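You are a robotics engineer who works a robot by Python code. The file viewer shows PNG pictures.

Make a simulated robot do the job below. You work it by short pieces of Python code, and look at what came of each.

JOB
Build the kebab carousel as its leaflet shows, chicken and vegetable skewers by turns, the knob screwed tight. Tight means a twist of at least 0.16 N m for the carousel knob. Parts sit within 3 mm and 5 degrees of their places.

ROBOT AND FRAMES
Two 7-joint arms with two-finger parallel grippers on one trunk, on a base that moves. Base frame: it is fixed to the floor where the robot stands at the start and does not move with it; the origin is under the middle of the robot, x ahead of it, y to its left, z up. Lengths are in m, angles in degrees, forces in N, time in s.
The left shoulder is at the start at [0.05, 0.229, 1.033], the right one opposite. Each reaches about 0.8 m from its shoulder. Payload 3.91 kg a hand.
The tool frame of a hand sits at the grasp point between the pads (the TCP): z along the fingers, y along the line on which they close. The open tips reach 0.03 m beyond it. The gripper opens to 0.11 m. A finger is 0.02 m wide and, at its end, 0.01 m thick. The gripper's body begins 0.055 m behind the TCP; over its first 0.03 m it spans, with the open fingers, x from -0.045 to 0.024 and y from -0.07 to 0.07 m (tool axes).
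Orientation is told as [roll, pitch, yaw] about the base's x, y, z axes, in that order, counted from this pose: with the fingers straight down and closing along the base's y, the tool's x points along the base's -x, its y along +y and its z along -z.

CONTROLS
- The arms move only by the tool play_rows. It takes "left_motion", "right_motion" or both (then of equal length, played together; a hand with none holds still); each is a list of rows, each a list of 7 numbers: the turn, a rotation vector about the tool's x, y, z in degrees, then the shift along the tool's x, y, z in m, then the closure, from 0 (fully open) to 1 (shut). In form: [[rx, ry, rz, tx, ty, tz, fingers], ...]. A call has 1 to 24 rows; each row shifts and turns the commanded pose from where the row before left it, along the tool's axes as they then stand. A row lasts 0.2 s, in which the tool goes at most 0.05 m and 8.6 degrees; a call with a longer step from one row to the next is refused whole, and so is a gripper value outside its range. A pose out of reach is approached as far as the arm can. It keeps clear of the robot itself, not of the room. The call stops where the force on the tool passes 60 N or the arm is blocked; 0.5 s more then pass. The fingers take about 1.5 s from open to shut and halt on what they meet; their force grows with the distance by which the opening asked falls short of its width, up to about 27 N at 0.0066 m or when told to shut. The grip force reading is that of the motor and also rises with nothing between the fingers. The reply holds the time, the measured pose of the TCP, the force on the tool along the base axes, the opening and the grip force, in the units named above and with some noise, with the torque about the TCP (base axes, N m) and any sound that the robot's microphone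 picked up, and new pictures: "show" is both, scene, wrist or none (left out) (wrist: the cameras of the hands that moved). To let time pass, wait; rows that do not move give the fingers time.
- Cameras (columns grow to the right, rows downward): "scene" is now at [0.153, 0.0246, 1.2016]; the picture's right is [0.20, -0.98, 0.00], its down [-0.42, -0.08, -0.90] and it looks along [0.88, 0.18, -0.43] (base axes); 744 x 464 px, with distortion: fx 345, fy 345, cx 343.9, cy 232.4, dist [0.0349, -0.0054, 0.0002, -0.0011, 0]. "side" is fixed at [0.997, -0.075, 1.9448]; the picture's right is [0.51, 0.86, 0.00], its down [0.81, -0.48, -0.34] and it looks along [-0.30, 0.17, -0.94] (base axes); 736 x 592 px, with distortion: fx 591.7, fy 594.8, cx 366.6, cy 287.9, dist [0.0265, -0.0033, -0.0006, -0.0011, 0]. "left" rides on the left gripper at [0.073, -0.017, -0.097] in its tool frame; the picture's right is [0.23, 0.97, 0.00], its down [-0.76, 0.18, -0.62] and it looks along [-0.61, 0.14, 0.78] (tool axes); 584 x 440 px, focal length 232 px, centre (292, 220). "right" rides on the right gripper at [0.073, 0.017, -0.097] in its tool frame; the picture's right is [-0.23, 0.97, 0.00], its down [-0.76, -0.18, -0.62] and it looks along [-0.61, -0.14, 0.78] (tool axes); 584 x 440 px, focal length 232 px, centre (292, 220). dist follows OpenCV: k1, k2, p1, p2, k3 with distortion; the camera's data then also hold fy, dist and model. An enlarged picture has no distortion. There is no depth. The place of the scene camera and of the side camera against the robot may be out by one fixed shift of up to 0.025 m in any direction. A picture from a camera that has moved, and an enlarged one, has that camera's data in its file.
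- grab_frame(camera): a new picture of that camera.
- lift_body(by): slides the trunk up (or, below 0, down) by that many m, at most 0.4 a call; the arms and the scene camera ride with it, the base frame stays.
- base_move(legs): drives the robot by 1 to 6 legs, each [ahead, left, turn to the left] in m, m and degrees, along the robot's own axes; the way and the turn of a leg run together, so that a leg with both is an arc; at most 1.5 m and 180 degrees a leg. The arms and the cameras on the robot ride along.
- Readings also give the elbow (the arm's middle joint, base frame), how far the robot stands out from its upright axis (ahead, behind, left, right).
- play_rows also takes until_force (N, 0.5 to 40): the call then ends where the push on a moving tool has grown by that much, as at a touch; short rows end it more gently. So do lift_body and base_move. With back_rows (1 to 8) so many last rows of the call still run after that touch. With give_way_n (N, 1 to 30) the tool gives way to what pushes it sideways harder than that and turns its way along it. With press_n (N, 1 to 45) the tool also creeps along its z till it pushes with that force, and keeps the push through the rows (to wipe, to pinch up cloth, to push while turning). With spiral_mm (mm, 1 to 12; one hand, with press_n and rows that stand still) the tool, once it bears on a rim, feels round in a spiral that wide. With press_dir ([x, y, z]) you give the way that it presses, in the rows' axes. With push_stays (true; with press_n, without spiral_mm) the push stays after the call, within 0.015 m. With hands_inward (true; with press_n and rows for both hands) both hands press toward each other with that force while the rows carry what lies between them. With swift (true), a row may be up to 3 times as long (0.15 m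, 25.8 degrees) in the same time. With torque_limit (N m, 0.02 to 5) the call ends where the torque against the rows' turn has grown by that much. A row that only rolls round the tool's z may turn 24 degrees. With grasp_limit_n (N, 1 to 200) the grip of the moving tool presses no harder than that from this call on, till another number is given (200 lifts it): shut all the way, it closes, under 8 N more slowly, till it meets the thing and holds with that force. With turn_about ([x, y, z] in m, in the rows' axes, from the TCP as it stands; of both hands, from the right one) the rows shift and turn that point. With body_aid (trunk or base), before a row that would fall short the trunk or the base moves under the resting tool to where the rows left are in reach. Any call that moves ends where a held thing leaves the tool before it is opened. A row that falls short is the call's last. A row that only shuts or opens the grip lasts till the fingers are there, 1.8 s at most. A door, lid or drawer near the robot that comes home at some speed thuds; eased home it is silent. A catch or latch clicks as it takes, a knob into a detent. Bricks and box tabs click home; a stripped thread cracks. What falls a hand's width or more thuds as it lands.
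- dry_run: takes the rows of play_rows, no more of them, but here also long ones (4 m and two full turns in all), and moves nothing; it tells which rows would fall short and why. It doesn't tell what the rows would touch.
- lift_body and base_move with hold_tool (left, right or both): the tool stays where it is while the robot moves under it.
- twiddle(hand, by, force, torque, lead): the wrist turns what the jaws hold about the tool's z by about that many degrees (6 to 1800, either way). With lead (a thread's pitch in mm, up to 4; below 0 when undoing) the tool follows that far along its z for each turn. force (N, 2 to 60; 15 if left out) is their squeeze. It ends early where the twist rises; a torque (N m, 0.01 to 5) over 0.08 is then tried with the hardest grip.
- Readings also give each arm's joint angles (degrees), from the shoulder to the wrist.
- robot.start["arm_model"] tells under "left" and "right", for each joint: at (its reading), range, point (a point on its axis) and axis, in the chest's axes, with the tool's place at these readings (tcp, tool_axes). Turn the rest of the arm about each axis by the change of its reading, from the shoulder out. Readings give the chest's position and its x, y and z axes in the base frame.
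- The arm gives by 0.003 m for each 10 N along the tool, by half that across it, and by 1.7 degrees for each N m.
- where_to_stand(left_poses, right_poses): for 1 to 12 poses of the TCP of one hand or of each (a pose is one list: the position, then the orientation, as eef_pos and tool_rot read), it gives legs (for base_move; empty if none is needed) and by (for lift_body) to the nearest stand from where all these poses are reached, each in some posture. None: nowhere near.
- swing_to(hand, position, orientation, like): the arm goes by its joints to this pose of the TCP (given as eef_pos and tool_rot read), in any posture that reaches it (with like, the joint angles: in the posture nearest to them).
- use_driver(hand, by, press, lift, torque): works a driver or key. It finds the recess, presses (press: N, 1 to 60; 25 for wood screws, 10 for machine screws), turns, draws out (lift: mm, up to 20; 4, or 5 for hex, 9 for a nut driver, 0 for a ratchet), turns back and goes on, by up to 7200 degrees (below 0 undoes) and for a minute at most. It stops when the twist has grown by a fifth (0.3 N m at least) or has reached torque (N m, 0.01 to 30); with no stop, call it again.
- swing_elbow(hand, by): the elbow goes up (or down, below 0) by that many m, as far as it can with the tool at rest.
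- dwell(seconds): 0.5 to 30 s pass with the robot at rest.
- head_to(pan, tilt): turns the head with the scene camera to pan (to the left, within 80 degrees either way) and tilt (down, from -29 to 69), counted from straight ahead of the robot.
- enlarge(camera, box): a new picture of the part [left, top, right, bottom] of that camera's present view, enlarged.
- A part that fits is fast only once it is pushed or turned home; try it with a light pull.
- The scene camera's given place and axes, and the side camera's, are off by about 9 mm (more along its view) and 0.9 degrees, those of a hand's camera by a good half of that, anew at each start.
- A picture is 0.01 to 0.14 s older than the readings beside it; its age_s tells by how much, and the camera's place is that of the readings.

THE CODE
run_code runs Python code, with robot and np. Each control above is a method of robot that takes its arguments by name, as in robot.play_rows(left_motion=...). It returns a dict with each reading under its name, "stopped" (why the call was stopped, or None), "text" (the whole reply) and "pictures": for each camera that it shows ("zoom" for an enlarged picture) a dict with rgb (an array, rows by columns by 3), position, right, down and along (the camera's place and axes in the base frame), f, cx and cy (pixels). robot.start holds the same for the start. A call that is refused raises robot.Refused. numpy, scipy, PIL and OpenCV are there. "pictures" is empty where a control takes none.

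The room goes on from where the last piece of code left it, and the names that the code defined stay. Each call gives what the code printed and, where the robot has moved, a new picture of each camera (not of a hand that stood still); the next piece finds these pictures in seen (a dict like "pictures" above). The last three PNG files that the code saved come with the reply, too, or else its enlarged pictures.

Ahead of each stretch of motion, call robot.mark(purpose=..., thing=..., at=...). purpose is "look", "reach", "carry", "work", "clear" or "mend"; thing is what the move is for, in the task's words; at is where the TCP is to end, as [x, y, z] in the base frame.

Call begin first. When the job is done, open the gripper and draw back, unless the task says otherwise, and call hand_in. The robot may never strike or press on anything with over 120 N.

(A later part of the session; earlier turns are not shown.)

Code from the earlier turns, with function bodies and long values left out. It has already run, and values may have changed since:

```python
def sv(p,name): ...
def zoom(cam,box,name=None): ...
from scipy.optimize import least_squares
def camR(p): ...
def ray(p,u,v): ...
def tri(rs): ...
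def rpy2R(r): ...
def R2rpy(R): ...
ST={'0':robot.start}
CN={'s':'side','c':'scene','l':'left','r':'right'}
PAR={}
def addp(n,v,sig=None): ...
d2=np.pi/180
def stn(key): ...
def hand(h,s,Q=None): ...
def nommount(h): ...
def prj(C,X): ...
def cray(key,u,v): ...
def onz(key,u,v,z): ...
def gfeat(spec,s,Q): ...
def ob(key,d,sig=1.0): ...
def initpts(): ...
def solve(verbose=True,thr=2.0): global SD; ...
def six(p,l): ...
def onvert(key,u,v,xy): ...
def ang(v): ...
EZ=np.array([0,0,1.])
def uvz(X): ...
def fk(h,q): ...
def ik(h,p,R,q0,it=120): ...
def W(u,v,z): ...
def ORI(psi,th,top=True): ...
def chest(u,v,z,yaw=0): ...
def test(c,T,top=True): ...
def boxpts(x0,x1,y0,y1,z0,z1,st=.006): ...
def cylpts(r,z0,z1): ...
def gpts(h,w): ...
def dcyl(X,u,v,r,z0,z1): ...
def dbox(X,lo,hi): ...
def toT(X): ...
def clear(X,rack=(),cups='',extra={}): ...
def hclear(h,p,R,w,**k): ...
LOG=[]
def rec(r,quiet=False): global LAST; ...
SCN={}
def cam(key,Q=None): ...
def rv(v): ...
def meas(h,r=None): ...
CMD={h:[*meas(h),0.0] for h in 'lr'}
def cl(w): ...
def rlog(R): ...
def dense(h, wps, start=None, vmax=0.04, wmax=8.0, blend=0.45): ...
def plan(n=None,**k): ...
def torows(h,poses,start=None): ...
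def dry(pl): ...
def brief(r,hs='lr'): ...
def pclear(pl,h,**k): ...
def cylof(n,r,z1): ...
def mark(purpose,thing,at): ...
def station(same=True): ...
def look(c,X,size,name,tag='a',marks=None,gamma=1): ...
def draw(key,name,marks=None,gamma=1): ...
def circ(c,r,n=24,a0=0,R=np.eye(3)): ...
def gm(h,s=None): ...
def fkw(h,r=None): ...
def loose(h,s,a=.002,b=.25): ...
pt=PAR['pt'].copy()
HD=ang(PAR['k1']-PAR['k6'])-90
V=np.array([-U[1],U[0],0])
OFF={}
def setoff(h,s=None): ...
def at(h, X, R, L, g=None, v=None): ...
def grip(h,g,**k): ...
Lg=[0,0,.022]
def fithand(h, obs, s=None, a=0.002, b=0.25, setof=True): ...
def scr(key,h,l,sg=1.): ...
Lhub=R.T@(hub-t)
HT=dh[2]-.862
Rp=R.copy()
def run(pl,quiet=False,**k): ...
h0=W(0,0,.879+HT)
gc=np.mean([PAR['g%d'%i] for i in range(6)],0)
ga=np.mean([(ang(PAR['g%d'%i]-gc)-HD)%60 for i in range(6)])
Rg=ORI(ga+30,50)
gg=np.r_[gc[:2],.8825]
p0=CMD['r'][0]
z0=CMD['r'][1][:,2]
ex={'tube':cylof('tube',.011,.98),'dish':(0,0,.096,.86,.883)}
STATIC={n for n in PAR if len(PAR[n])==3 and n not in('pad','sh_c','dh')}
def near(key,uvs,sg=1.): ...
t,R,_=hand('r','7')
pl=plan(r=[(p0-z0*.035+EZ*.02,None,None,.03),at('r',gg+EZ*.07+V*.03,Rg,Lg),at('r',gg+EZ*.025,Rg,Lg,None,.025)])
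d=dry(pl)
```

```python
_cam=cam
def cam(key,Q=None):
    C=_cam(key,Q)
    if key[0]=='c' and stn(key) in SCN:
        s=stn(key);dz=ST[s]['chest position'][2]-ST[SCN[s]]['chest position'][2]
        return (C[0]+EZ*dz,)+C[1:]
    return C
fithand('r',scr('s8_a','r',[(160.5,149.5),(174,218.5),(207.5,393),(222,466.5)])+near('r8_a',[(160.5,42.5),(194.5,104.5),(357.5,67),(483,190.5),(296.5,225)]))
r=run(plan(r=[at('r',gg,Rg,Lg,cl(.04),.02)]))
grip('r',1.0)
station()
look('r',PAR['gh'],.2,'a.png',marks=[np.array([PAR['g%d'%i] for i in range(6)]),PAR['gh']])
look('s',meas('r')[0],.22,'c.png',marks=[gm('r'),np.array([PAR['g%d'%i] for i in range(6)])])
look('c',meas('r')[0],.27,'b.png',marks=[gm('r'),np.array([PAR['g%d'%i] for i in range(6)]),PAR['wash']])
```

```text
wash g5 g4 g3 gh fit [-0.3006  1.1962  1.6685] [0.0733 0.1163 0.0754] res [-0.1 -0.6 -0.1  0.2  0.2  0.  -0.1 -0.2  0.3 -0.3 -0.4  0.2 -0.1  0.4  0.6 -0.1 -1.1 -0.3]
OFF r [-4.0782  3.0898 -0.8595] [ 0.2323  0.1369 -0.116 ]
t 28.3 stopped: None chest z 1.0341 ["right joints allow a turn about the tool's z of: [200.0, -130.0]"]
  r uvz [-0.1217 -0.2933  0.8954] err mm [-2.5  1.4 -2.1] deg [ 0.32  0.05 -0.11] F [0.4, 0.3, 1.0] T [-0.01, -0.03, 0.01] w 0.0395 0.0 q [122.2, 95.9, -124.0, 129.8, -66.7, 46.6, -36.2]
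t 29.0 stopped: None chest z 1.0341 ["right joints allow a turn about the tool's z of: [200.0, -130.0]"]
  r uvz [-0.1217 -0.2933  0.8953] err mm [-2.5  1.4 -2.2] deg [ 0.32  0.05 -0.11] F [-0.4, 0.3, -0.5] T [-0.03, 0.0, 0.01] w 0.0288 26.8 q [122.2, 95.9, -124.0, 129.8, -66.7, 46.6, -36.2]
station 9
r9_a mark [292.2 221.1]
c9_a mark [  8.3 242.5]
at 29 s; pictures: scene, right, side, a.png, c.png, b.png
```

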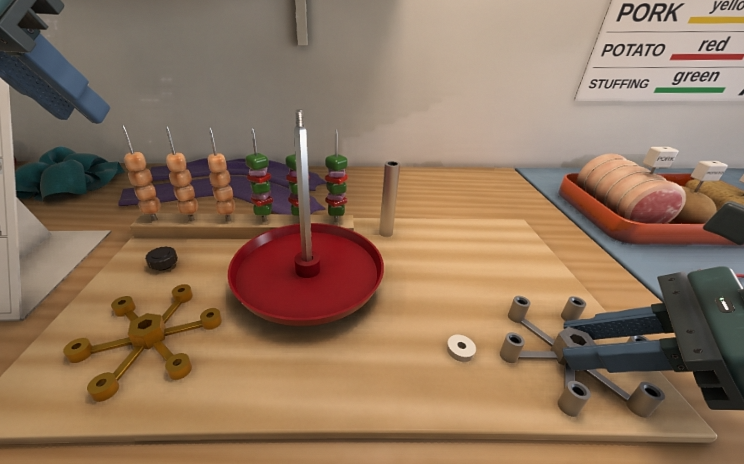

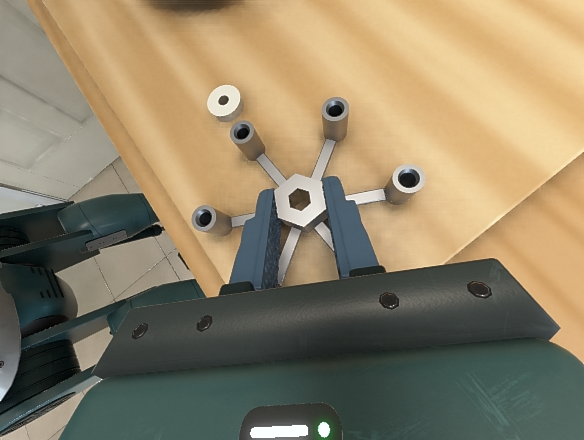

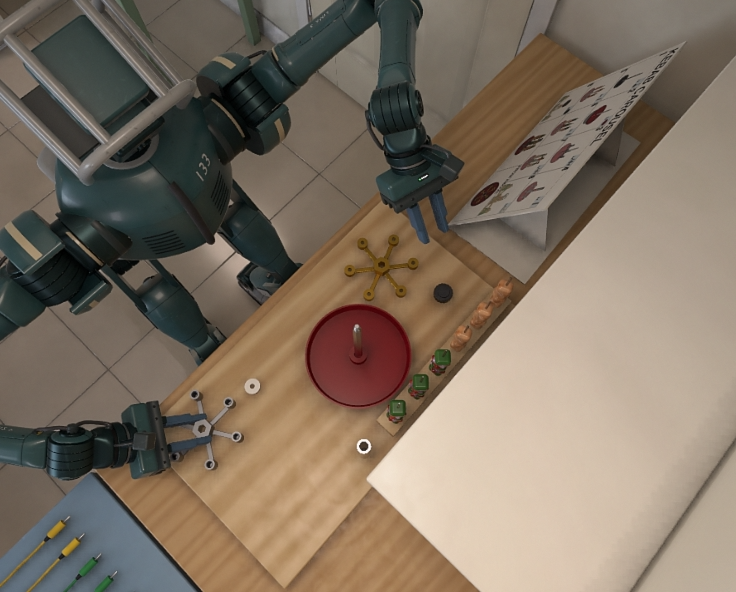

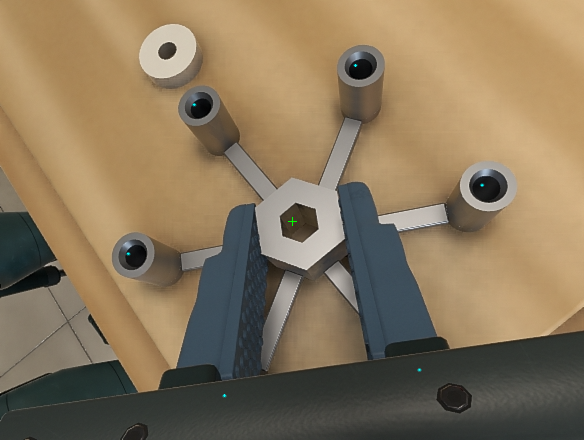

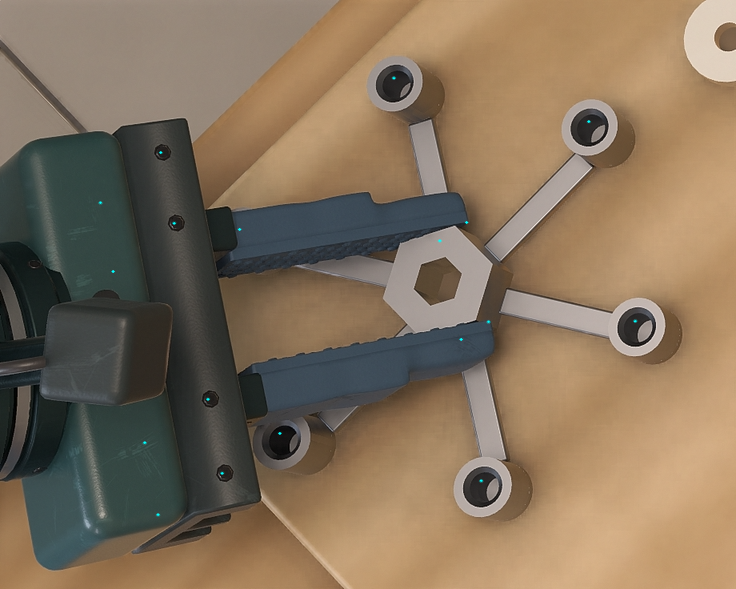

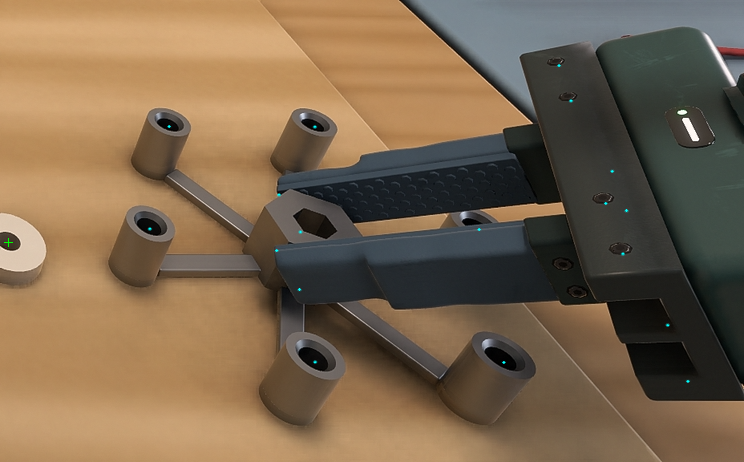

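```python
STATIC-={'gh'}|{'g%d'%i for i in range(6)}
fithand('r',scr('s9_a','r',[(163,152),(176.5,222.5),(210.5,398.5),(225,472.5)])+scr('c9_a','r',[(620.5,248.5),(603,198.5),(568,97),(556,61.5)])+near('r9_a',[(167.5,50.5)]))
def spider(c,R,hub=0.): return np.r_[circ(c,.062,6,0,R),[c+R[:,2]*hub]]
def fitspider(obs,c0,a0,hub=0.,tilt=2.):
    R0_=rv(EZ*(HD+a0)*d2);M=spider(c0,R0_,hub);A=[]
    for key,uvs in obs.items():
        q=prj(cam(key),M)
        for uv in uvs:A.append((key,int(np.argmin(np.linalg.norm(q-uv,axis=1))),np.array(uv)))
    def res(x):
        M=spider(c0+x[:3],rv(x[3:])@R0_,hub);return np.concatenate([prj(cam(k),M[i])-uv for k,i,uv in A]+[x[:3]/.02,x[3:5]/(tilt*d2)])
    s=least_squares(res,np.zeros(6),x_scale=1e-3);c=c0+s.x[:3];R=rv(s.x[3:])@R0_
    print('spider',uvz(c),'angle',a0+s.x[5]/d2,'tilt',s.x[3:5]/d2,'res',np.round(s.fun,1));return c,R
c,Rs=fitspider({'s9_a':[(395,83),(589.5,126.5),(637,326),(482.5,486),(280.5,444)],'c9_a':[(168.5,123),(314,123),(150,223),(315.5,356),(503.5,356)],'r9_a':[(133,255.5),(199,106),(360.5,66.5),(488,186),(299,223)]},gc,30)
t,R,_=hand('r','9');Lsp=R.T@(c-t);Rsp=R.T@Rs;print(Lsp)
Rp=rv(EZ*(HD+30)*d2)@Rsp.T
HG=gc[2]-.862
lift=at('r',c+EZ*.05,R,Lsp)
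OFF['r']=(np.array([-.0008,.0014,-.0008]),rv(np.array([.04,.06,-.3])*d2))
wps=[lift,at('r',W(-.04,-.11,1.10+HG),Rp,Lsp),at('r',W(0,0,1.10+HG),Rp,Lsp),at('r',W(0,0,1.084+HG),Rp,Lsp,None,.012)]
mark('carry','carousel grey cup spider',at('r',W(0,0,.9+HG),Rp,Lsp)[0])
r=run(plan(r=wps,vmax=.035))
station()
h0=W(0,0,1.084+HG);M=spider(h0,rv(EZ*(HD+30)*d2))
look('r',h0,.2,'a.png',marks=[pt,M])
look('s',h0-V*.025,.22,'c.png',marks=[gm('r'),M])
look('c',h0,.22,'b.png',marks=[gm('r'),M,pt])
```

```text
wash fit [0.3921 0.7449 0.8279] [-0.1269  0.1121  0.113 ] res [-0.6 -0.1 -0.4 -0.  -0.2  0.1 -0.3  0.1 -0.5  0.3 -0.2  0.  -0.2 -0.3 -0.2  0.1 -0.1  0.4]
OFF r [-2.1497  2.1524 -1.373 ] [0.1883 0.1641 0.0023]
spider [-0.1125 -0.2777  0.8879] angle 30.35824124218031 tilt [0.0627 0.164 ] res [-1.3  0.6 -0.3  0.6 -0.   0.8  0.6  1.3  0.8 -3.3  0.3 -0.3 -0.2 -0.   0.5  1.4  0.3  0.4 -0.2 -0.3  0.2 -0.4 -0.1 -0.4  0.1 -0.7  0.  -0.   0.3
 -0.2  0.1 -0.   0.   0.   0.1]
[0.0048 0.0001 0.0186]
t 30.3 stopped: stopped in row 5 (right hand): the held thing left the tool; the commanded pose is now the measured one chest z 1.0341 ["right joints allow a turn about the tool's z of: [190.0, -150.0]", 'stopped in row 5 (right hand): the held thing left the tool; the commanded pose is now the measured one']
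  r uvz [-0.1023 -0.2444  0.9986] err mm [ -24.  -245.3 -120.1] deg [ 0.05  0.22 -0.08] F [-1.1, 0.2, -0.2] T [0.0, 0.02, 0.07] w 0.0001 21.4 q [127.8, 82.3, -110.9, 128.0, -62.0, 51.8, -17.8]
station 10
r10_a mark [ 128.5 -334.1]
c10_a mark [378.4 336.6]
at 30 s; pictures: scene, right, side, a.png, c.png, b.png
```

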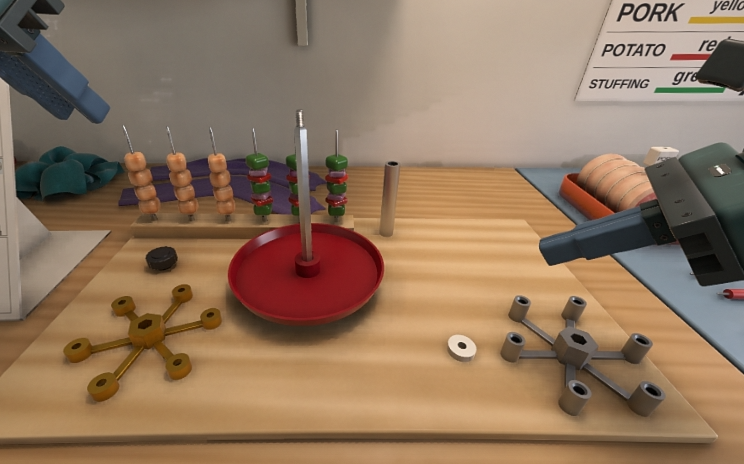

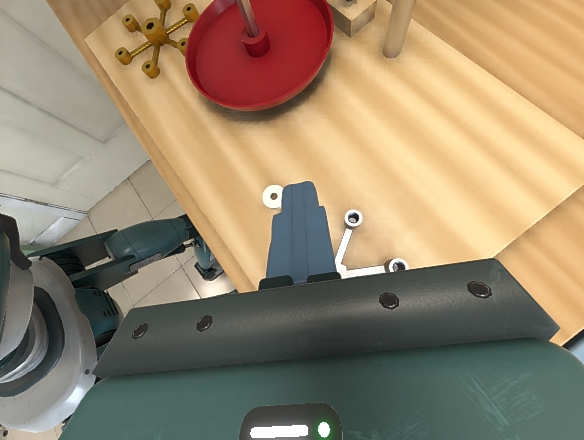

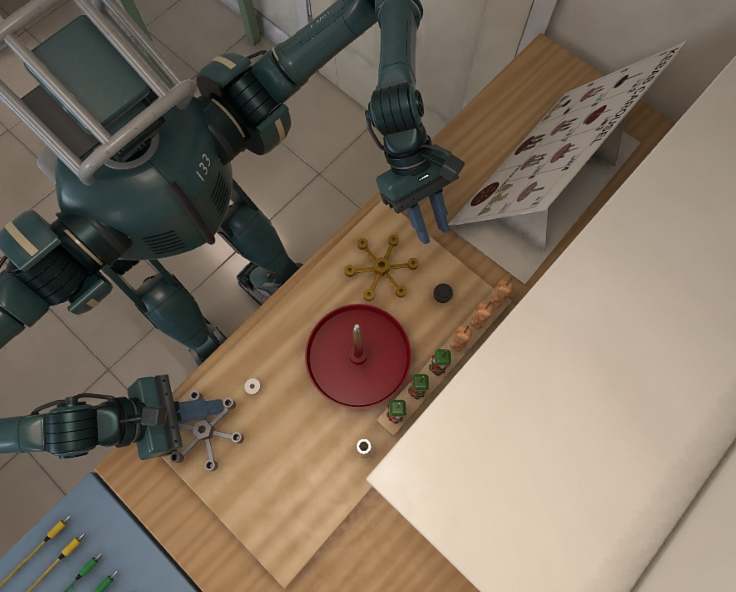

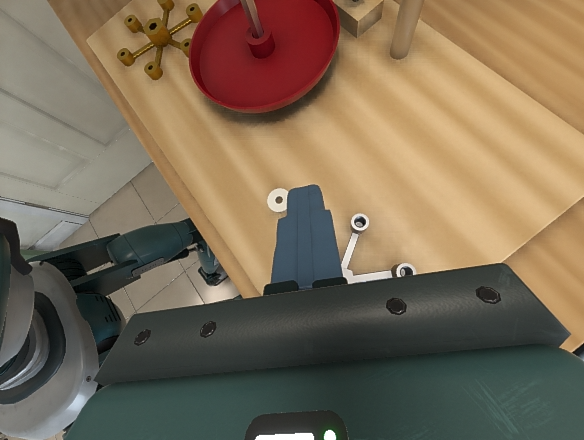

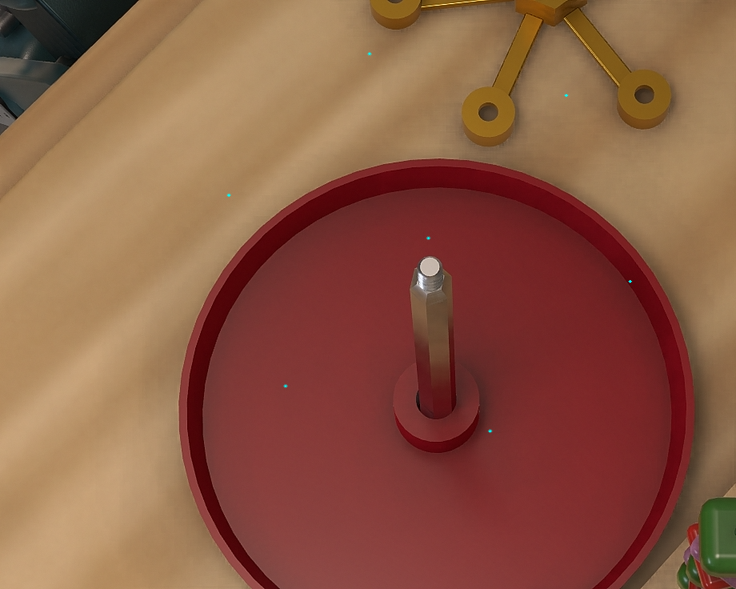

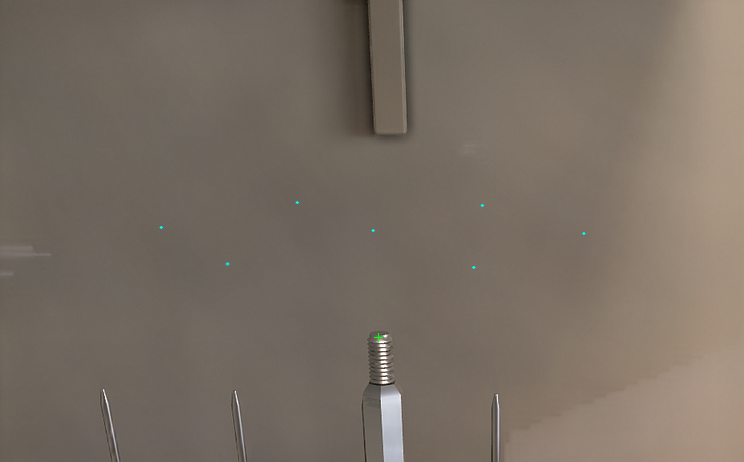

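```python
print(CMD['r'],[w[2] for w in wps]);print(LOG[-2]['text']);print(LOG[-1]['text'])
M=spider(c,Rs)
look('s',c,.22,'c.png',tag='b',marks=[gm('r'),M])
look('c',c,.27,'b.png',tag='b',marks=[gm('r'),M])
look('c',meas('r')[0],.27,'a.png',tag='c',marks=[gm('r'),M])
```

```text
[array([ 0.7372, -0.2305,  0.9994]), array([[ 0.1422,  0.9743,  0.1748],
       [ 0.6282, -0.2253,  0.7447],
       [ 0.7649,  0.0039, -0.6441]]), 1.0] [None, None, None, None]
t: 29.0
left_eef_pos: [0.6784, 0.2153, 1.0997]
left_tool_rot: [-0.1, 34.8, -178.1]
left_force: [0.3, 0.3, 0.3]
left_mean force: [-0.25, 0.2, 0.18]
left_ft_torque: [0.03, -0.01, 0.0]
left_grip_width: 0.0263
left_finger_force: 0.0
left_joint angles: [146.9, 56.0, -116.6, 109.9, -74.8, 72.7, 36.5]
left_elbow: [0.3175, 0.3608, 1.1881]
right_eef_pos: [0.7319, -0.2815, 0.8953]
right_tool_rot: [0.1, 50.1, -103.0]
right_force: [-0.4, 0.3, -0.5]
right_mean force: [-0.37, 0.2, 0.17]
right_ft_torque: [-0.03, 0.0, 0.01]
right_grip_width: 0.0288
right_finger_force: 26.8
right_joint angles: [122.2, 95.9, -124.0, 129.8, -66.7, 46.6, -36.2]
right_elbow: [0.4991, -0.6456, 1.0153]
right joints allow a turn about the tool's z of: [200.0, -130.0]
trunk travel left (down, up): [-0.254, 0.249]
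robot x, y, heading: [0.3022, -0.1386, 16.3]
stands out: [0.495, 0.295, 0.546, 0.603]
chest position: [0.301, -0.1422, 1.0341]
chest axes: [[0.9578, 0.2873, 0.0], [-0.2873, 0.9578, 0.0], [0.0, 0.0, 1.0]]
head pan, tilt: [0.1, 33.0]
t: 30.3
left_eef_pos: [0.6783, 0.2156, 1.0996]
left_tool_rot: [-0.2, 34.8, -178.1]
left_force: [-0.1, 0.3, 0.7]
left_ft_torque: [-0.03, 0.0, 0.02]
left_grip_width: 0.0263
left_finger_force: 0.2
left_joint angles: [146.9, 55.9, -116.6, 109.9, -74.8, 72.7, 36.5]
left_elbow: [0.3175, 0.3608, 1.1881]
right_eef_pos: [0.7364, -0.2291, 0.9986]
right_tool_rot: [0.0, 49.9, -103.1]
right_force: [-1.1, 0.2, -0.2]
right_ft_torque: [0.0, 0.02, 0.07]
right_grip_width: 0.0001
right_finger_force: 21.4
right_joint angles: [127.8, 82.3, -110.9, 128.0, -62.0, 51.8, -17.8]
right_elbow: [0.5512, -0.6231, 1.0656]
right joints allow a turn about the tool's z of: [190.0, -150.0]
trunk travel left (down, up): [-0.254, 0.249]
robot x, y, heading: [0.3022, -0.1386, 16.3]
stands out: [0.495, 0.295, 0.547, 0.598]
chest position: [0.301, -0.142, 1.0341]
chest axes: [[0.9578, 0.2873, 0.0], [-0.2873, 0.9578, -0.0003], [0.0, 0.0003, 1.0]]
head pan, tilt: [0.1, 33.0]
stopped in row 5 (right hand): the held thing left the tool; the commanded pose is now the measured one
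at 30 s; pictures: c.png, b.png, a.png
```

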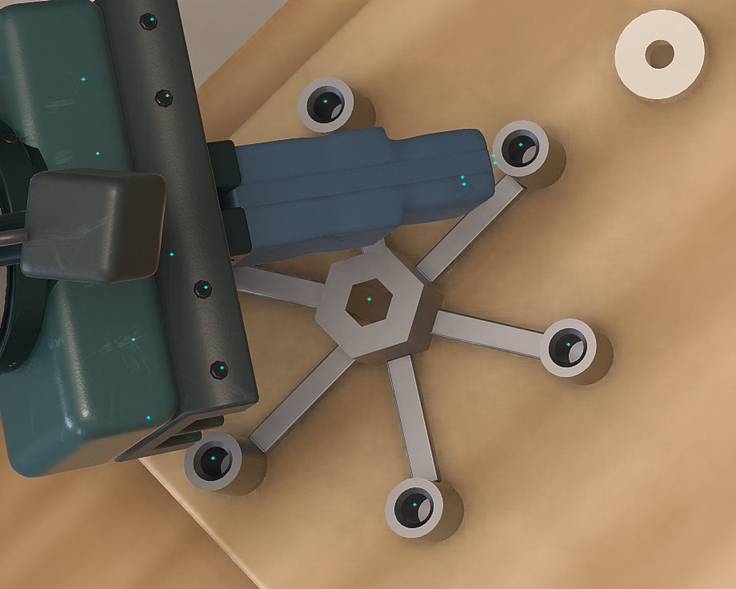

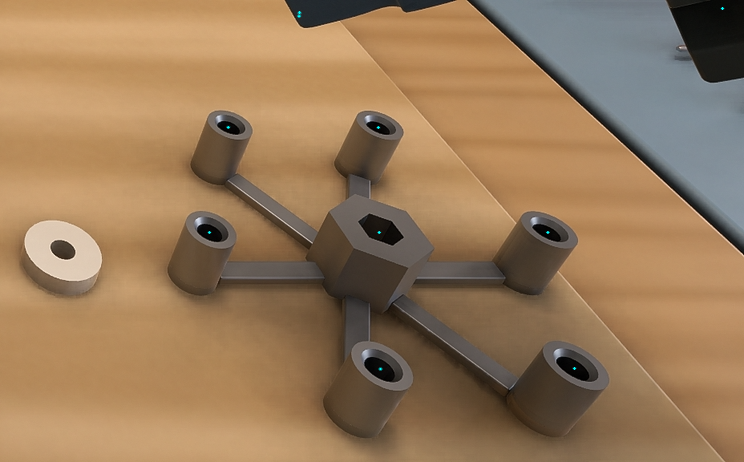

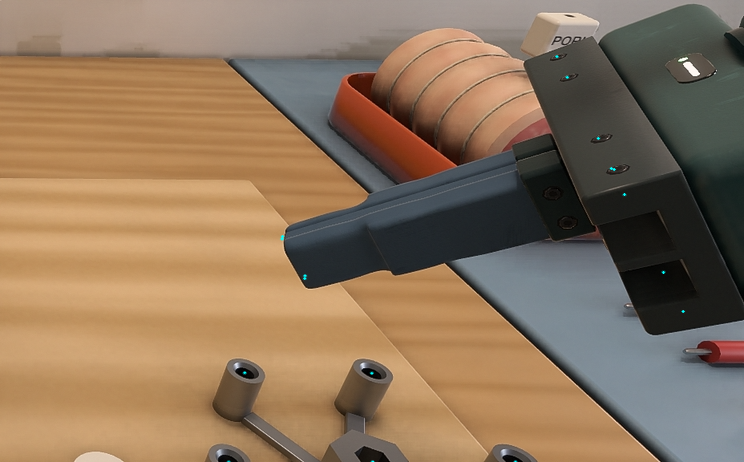

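```python
CMD['r'][1]=meas('r')[1]
fithand('r',scr('s10_b','r',[(148.5,21.5),(164,98.5),(202,288.5),(218.5,370)])+scr('c10_c','r',[(618,169),(602,138.5),(569,77),(558.5,57.5)])+near('r10_a',[(278.5,200)]))
c,Rs=fitspider({'s10_b':[(325.5,104),(520.5,148.5),(568,348),(414,508),(212,461.5),(369,303)],'c10_b':[(229,125.5),(379.5,125.5),(210.5,230),(381.5,367),(575.5,367),(549,230)]},c,30,tilt=.1)
Rg=ORI(60.3,50);gg=np.r_[c[:2],.8815]
mark('mend','carousel grey cup spider',at('r',gg,Rg,Lg)[0])
CMD['r'][2]=cl(.03)
r=run(plan(r=[at('r',gg+EZ*.05,Rg,Lg,cl(.046),.02),at('r',gg,Rg,Lg,cl(.046),.012)]))
grip('r',1.0)
r=run(plan(r=[(CMD['r'][0]+EZ*.012,None,None,.003)]))
station()
M=spider(c+EZ*.012,Rs)
look('r',c+EZ*.012,.2,'a.png',marks=[M])
look('s',meas('r')[0],.22,'c.png',marks=[gm('r'),M])
look('c',meas('r')[0],.27,'b.png',marks=[gm('r'),M])
```

```text
wash fit [ 0.0523 -0.8856 -0.1092] [0.0724 0.0842 0.0795] res [-0.2 -0.2 -0.2 -0.7  0.5  0.8  0.3  0.  -0.2  0.4 -0.4 -0.2  0.6  0.3  0.4 -0.6  0.1 -0.2]
OFF r [-0.7477  0.5144 -0.9092] [0.0724 0.0842 0.0795]
spider [-0.1117 -0.2785  0.8878] angle 30.298438133825726 tilt [-0.0046 -0.0003] res [-0.6  0.6 -0.4 -0.2 -0.5 -0.1 -0.5  0.3 -0.1 -0.1 -0.7 -0.5  0.2 -0.1 -0.3  0.1 -0.3  0.5 -0.7 -0.3 -0.8 -0.9 -0.6  0.3  0.  -0.  -0.  -0.  -0. ]
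t 32.7 stopped: None chest z 1.0341 ["right joints allow a turn about the tool's z of: [210.0, -130.0]"]
  r uvz [-0.1195 -0.2924  0.8968] err mm [-0.4  1.4  0.2] deg [0.17 0.06 0.08] F [-0.4, -0.2, -0.3] T [0.01, -0.02, 0.01] w 0.0452 0.0 q [115.7, 95.0, -117.8, 129.6, -66.0, 45.7, -36.4]
t 33.5 stopped: None chest z 1.0341 ["right joints allow a turn about the tool's z of: [210.0, -130.0]"]
  r uvz [-0.1195 -0.2924  0.8969] err mm [-0.4  1.4  0.3] deg [0.17 0.06 0.08] F [-0.4, -0.6, 1.4] T [0.05, 0.03, 0.02] w 0.0286 26.9 q [115.7, 95.0, -117.8, 129.6, -66.0, 45.7, -36.4]
t 35.0 stopped: None chest z 1.0341 ["right joints allow a turn about the tool's z of: [200.0, -130.0]"]
  r uvz [-0.12   -0.2915  0.9081] err mm [-1.2  2.1 -0.5] deg [ 0.16 -0.    0.  ] F [1.5, -0.7, -0.8] T [-0.02, 0.0, 0.03] w 0.0285 27.5 q [116.5, 95.0, -116.0, 129.7, -65.3, 47.6, -35.1]
station 11
at 35 s; pictures: scene, right, side, a.png, c.png, b.png
```

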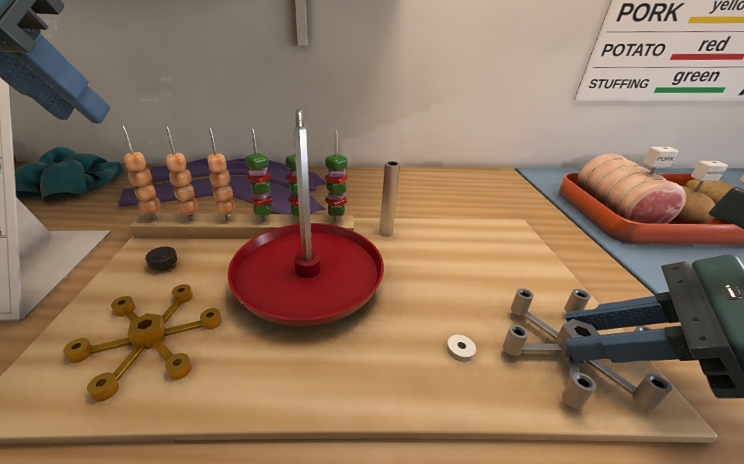

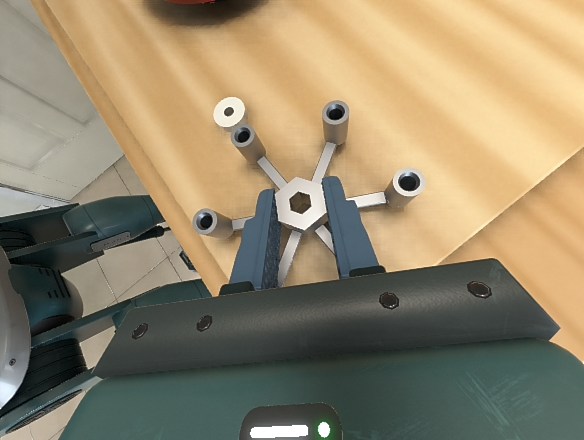

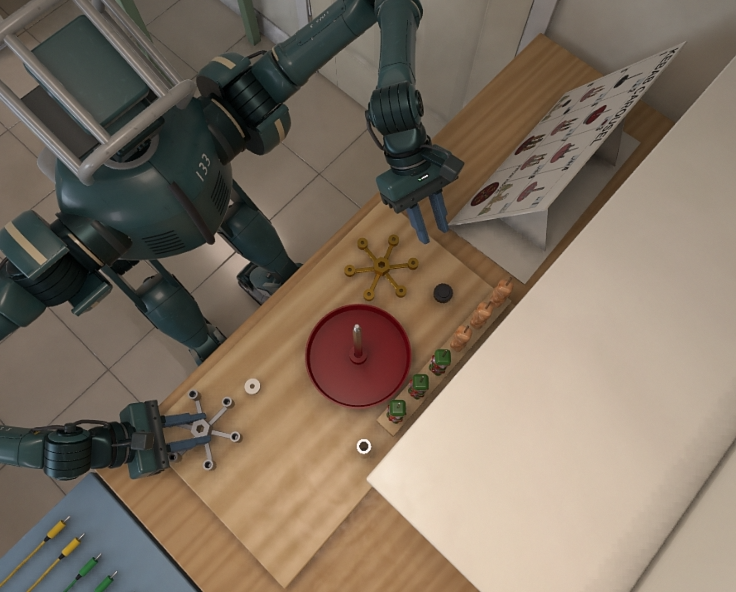

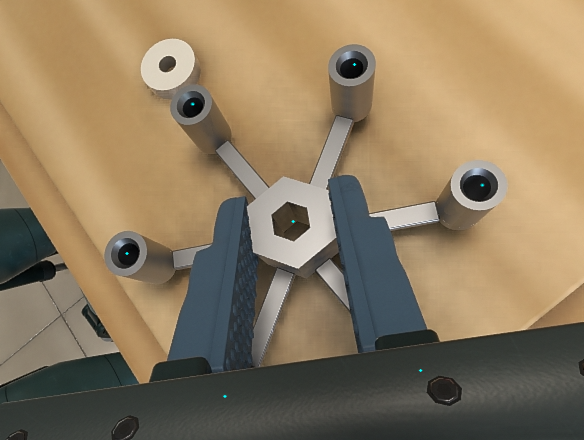

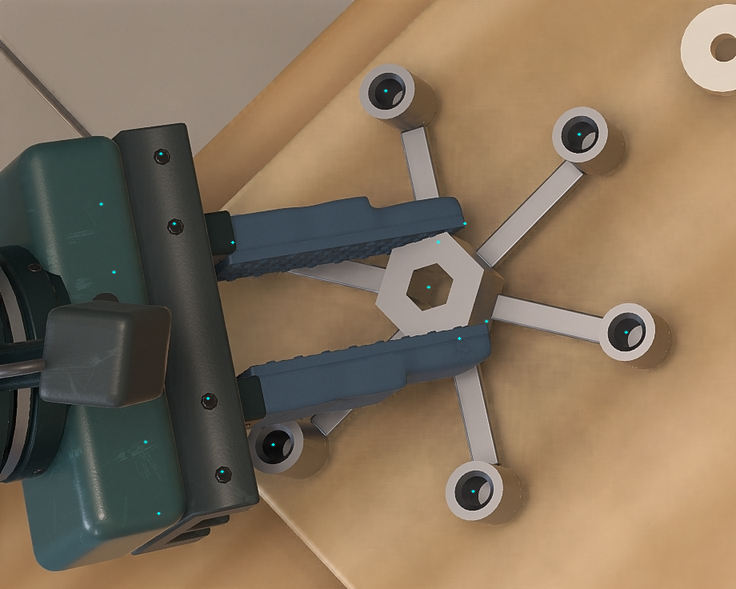

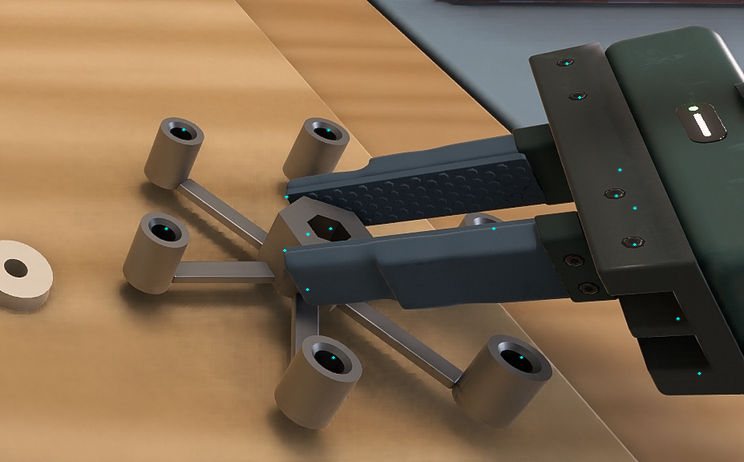

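```python
fithand('r',scr('s11_a','r',[(162,156.5),(175.5,226.5),(209,401),(223.5,474.5)])+scr('c11_a','r',[(632.5,242.5),(615,193),(578.5,96),(565.5,62)])+near('r11_a',[(167.5,64.5)]))
c,Rs=fitspider({'s11_a':[(387,92),(580.5,134.5),(627.5,331.5),(473.5,491),(273.5,448.5),(429,288)],'c11_a':[(182,131),(326.5,131),(164.5,228),(331.5,356),(519.5,356)],'r11_a':[(125.5,253.5),(190.5,104.5),(351.5,65),(479,184.5),(291,221)]},c+EZ*.012,30)
t,R,_=hand('r','11');Lsp=R.T@(c-t);Rsp=R.T@Rs;print(Lsp)
Rp=rv(EZ*(HD+30)*d2)@Rsp.T
lift=at('r',c+EZ*.03,R,Lsp)
OFF['r']=(OFF['r'][0]+np.array([.0013,-.0007,.0005]),OFF['r'][1])
wps=[lift,at('r',W(-.04,-.11,1.10+HG),Rp,Lsp),at('r',W(0,0,1.098+HG),Rp,Lsp),at('r',W(0,0,1.084+HG),Rp,Lsp,None,.01)]
mark('carry','carousel grey cup spider',at('r',W(0,0,.9+HG),Rp,Lsp)[0])
r=run(plan(r=wps,vmax=.024,blend=.7))
station()
h0=W(0,0,1.084+HG);M=spider(h0,rv(EZ*(HD+30)*d2))
look('r',h0,.2,'a.png',marks=[pt,M])
look('s',h0-V*.025,.22,'c.png',marks=[gm('r'),M])
look('c',h0,.22,'b.png',marks=[gm('r'),M,pt])
```

```text
wash fit [ 0.8789 -0.168  -0.1975] [-0.0651  0.0323  0.029 ] res [-0.5 -0.1 -0.5 -0.1 -0.2  0.  -0.5 -0.   0.1 -0.4 -0.5  0.6 -0.6 -0.3 -0.2  0.1 -0.2  0.3]
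OFF r [-0.3279  1.9532 -0.648 ] [0.0904 0.0316 0.0312]
spider [-0.1113 -0.2786  0.8992] angle 30.41328048490219 tilt [-0.1259  0.2649] res [-0.9 -0.4 -0.6  0.2 -0.1  1.   1.3  0.8  1.  -2.8  0.6 -0.2 -0.  -0.7 -0.1 -0.7  0.6  0.9  0.7  1.   0.3 -0.  -0.1 -0.4  0.6 -0.4  0.7 -0.1  0.4
  0.3  0.3  0.1  0.   0.  -0.  -0.1  0.1]
[0.0033 0.0003 0.0175]
t 39.9 stopped: None chest z 1.0337 ["right joints allow a turn about the tool's z of: [220.0, -180.0]"]
  r uvz [-0.0086 -0.0135  1.1184] err mm [ 0.5  1.  -0.1] deg [-0.04 -0.05 -0.17] F [0.8, 0.8, -0.9] T [-0.04, 0.03, 0.01] w 0.0285 26.9 q [130.8, 29.4, -104.4, 97.1, -59.6, 42.9, 6.2]
station 12
r12_a mark [302.  240.6]
c12_a mark [378.3 336.8]
at 40 s; pictures: scene, right, side, a.png, c.png, b.png
```

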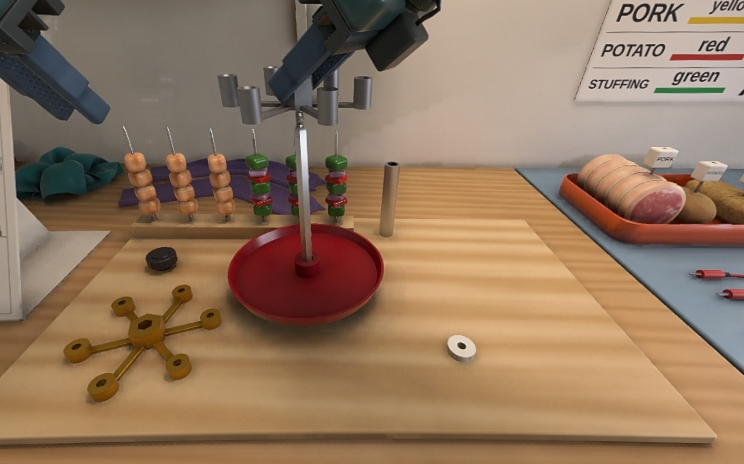

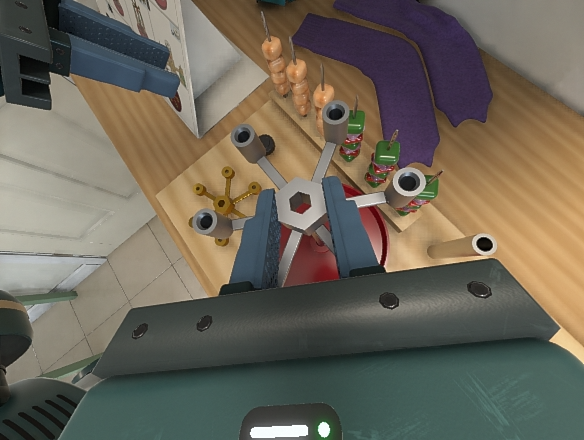

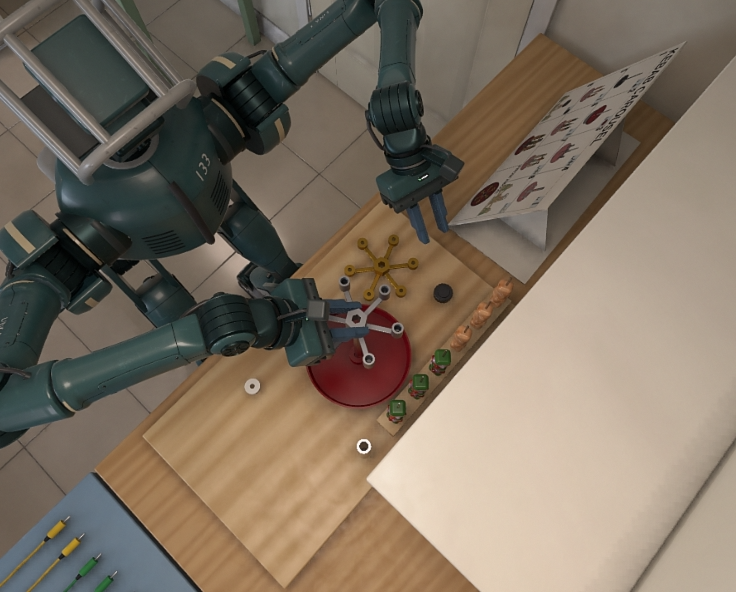

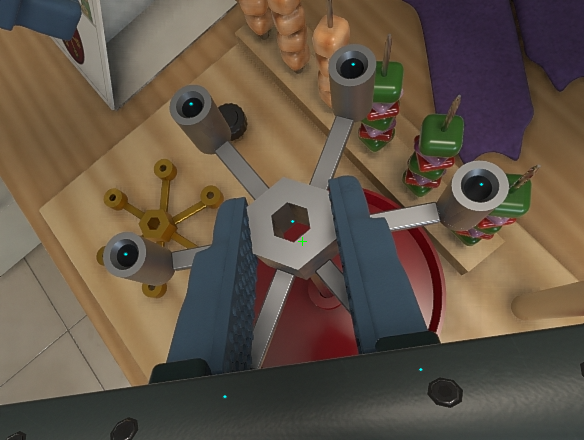

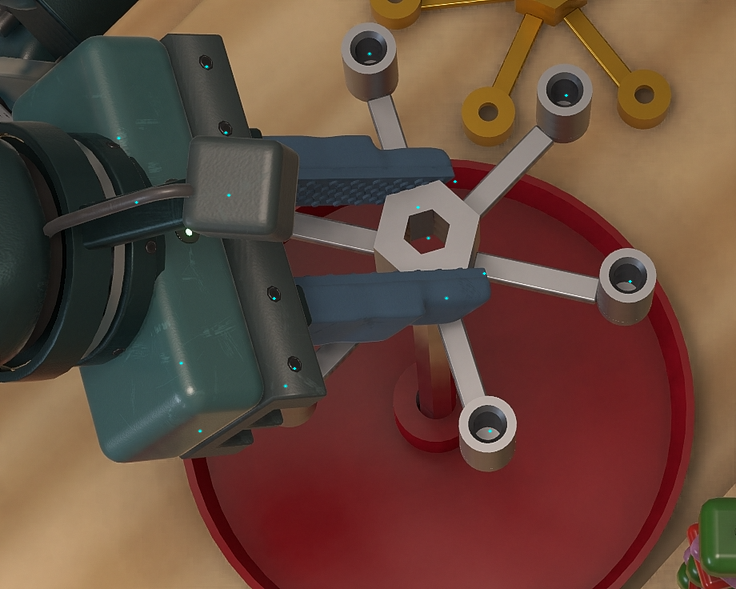

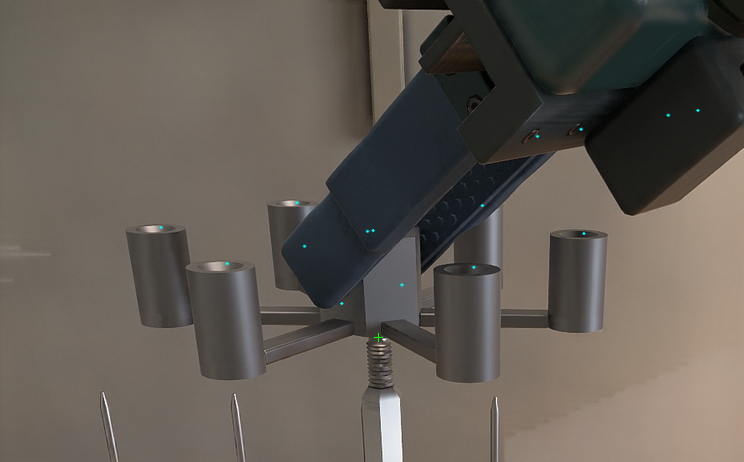

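```python
fithand('r',scr('s12_a','r',[(206.5,62),(225.5,128),(274,293.5),(294.5,363.5)])+[('c12_a',('r','scr',-1,-2),(532.5,135.5),1),('c12_a',('r','scr',-1,-1),(576.5,128.5),1)]+near('r12_a',[(389.5,35),(459,96.5),(538.5,166.5),(157,223.5),(164,168.5),(114,198)]))
c,Rs=fitspider({'s12_a':[(368.5,48),(564.5,90),(627.5,275.5),(487.5,424.5),(426,231.5)],'c12_a':[(156,229),(220.5,266),(467.5,268.5),(578.5,234),(291.5,203.5)],'r12_a':[(124.5,254),(189.5,105),(351.5,65),(479,185),(291,222)]},h0,30)
t,R,_=hand('r','12');Lsp=R.T@(c-t);Rsp=R.T@Rs;print(Lsp)
assert np.linalg.norm(c-h0)<.004
Rp=rv(EZ*(HD+30)*d2)@Rsp.T;print(rlog(Rp@R.T)/d2)
r=run(plan(r=[at('r',W(0,0,1.075+HG),Rp,Lsp,None,.005),at('r',W(0,0,1.04+HG),Rp,Lsp,None,.005)],blend=0),until_force=5)
station()
h0=W(0,0,1.04+HG);M=spider(h0,rv(EZ*(HD+30)*d2))
look('r',h0,.08,'a.png',marks=[pt])
look('s',h0-V*.025,.22,'c.png',marks=[gm('r'),M,pt])
look('c',h0,.22,'b.png',marks=[gm('r'),M,pt])
```

```text
k4 k5 k6 bh b4 b5 fit [-1.2292  0.8764  0.2032] [0.2245 0.1727 0.0548] res [-0.4 -0.  -0.   0.1 -0.   0.2 -0.   0.3 -0.2 -0.4 -0.1 -0.1  0.3  0.7  0.4 -0.1  1.  -0.6 -2.4  0.3 -0.1 -0.2 -0.4 -0. ]
OFF r [-0.7135  1.8609  0.1498] [ 0.1819  0.1249 -0.1134]
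spider [-0.0016  0.0013  1.1095] angle 29.889028304345477 tilt [-0.1085 -0.1464] res [-0.1 -0.4  0.4 -0.8  0.8 -0.5  0.6 -0.6  0.9 -0.2 -1.  -0.1 -0.3 -0.2  0.2  0.2  1.1 -0.   1.  -0.1  0.5  0.7  1.1  0.5  0.3  0.7  0.5  0.6 -0.2
  0.4 -0.1  0.  -0.  -0.1 -0.1]
[ 0.003  -0.      0.0179]
[0.1085 0.1464 0.111 ]
t 42.1 stopped: None chest z 1.0337 ["right joints allow a turn about the tool's z of: [230.0, -180.0]"]
  r uvz [-0.0072 -0.0155  1.0761] err mm [0.5 0.1 1.5] deg [ 0.24 -0.28 -0.08] F [2.2, 4.7, -0.3] T [0.08, -0.02, 0.01] w 0.0285 27.7 q [128.6, 30.5, -107.9, 101.9, -64.9, 37.0, 9.1]
station 13
r13_a mark [278.8 193.4]
s13_a mark [425.1 224. ]
c13_a mark [371.  183.4]
at 42 s; pictures: scene, right, side, a.png, c.png, b.png
```

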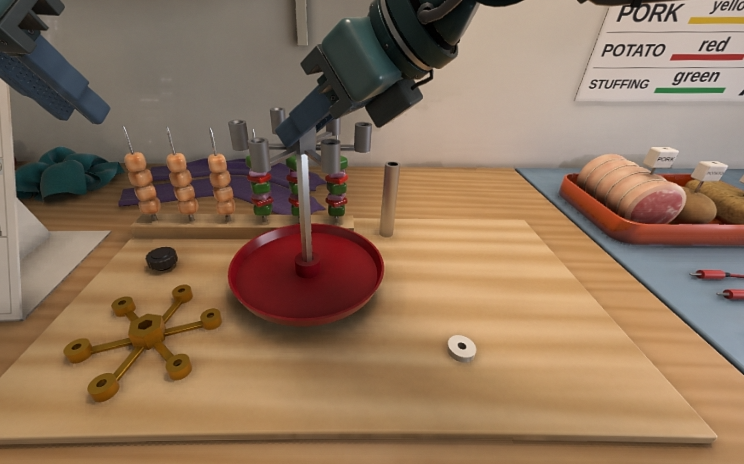

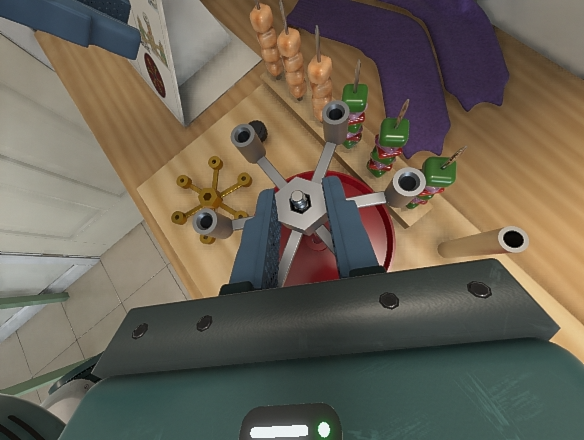

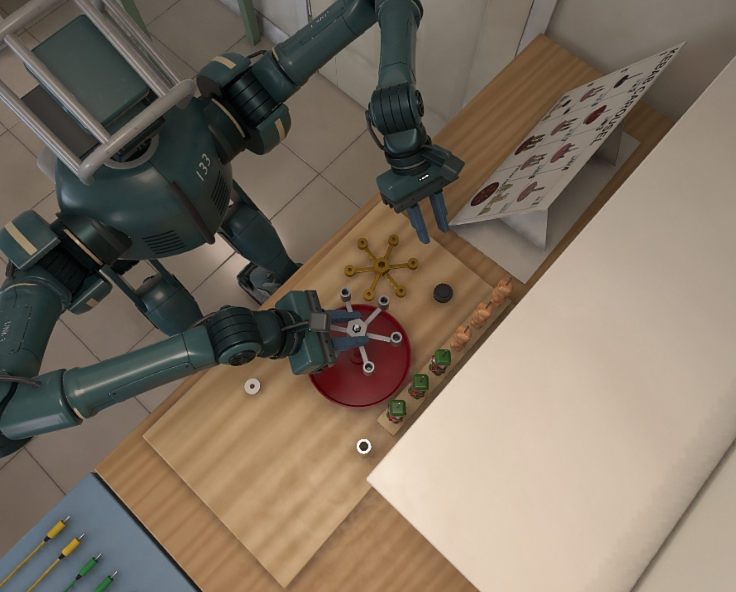

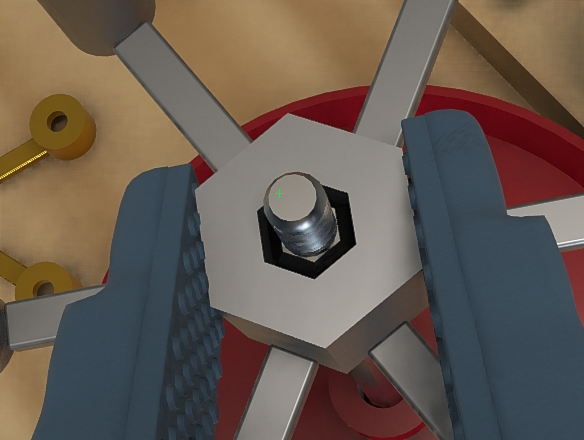

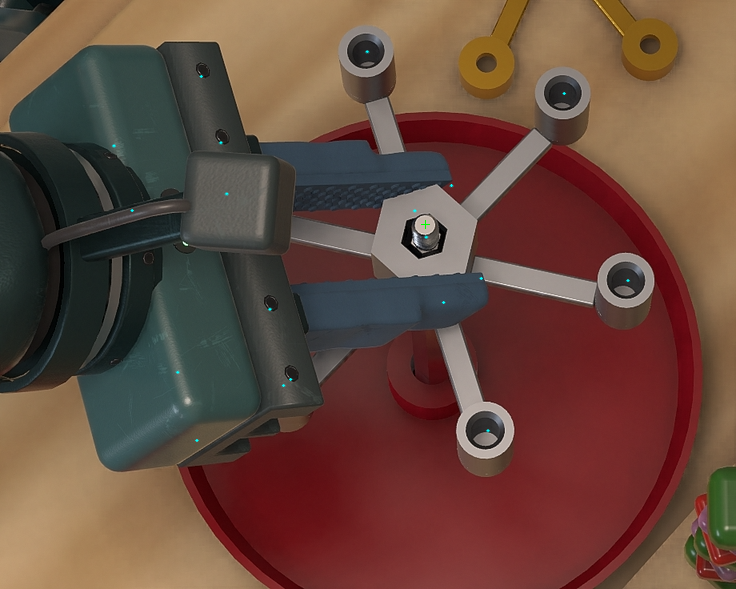

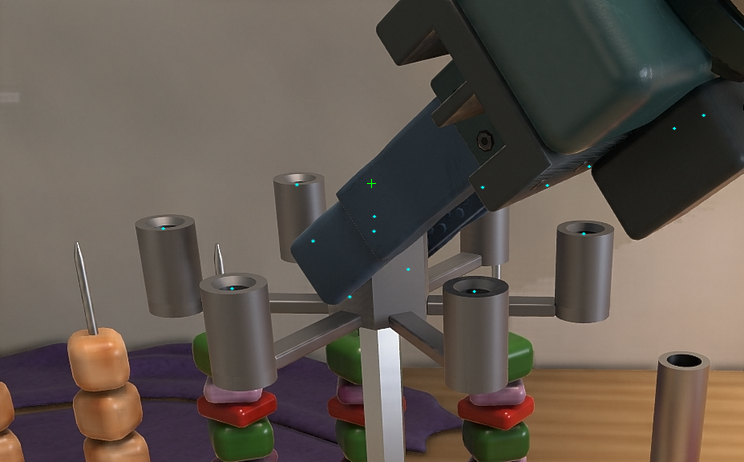

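```python
OFF['r']=(OFF['r'][0]-np.array([.0004,.001,0]),OFF['r'][1])
r=run(plan(r=[at('r',W(0,0,1.033+HG),Rp,Lsp,None,.007),at('r',W(0,0,.896+HG),Rp,Lsp,None,.01)],blend=0),until_force=7,give_way_n=2)
station()
h0=W(0,0,.9+HG);M=spider(h0,rv(EZ*(HD+30)*d2))
look('r',h0,.3,'a.png',marks=[M])
look('s',h0-V*.025,.22,'c.png',marks=[gm('r'),M,pt])
look('c',h0,.22,'b.png',marks=[gm('r'),M])
```

```text
t 48.5 stopped: stopped in row 15 (right hand): the force on the tool changed by as much as was asked; the commanded pose now lies on the row's line, as far along as the tool got chest z 1.0336 ["right joints allow a turn about the tool's z of: [140.0, -280.0]", "stopped in row 15 (right hand): the force on the tool changed by as much as was asked; the commanded pose now lies on the row's line, as far along as the tool got"]
  r uvz [-0.0066 -0.0135  0.9375] err mm [0.1 1.2 6.9] deg [ 0.2  -0.01 -0.17] F [0.1, -0.3, 1.2] T [0.0, 0.02, -0.05] w 0.0285 27.1 q [121.3, 27.7, -122.9, 109.8, -92.8, 17.8, 29.8]
station 14
s14_a mark [419.2  94.5]
at 49 s; pictures: scene, right, side, a.png, c.png, b.png
```

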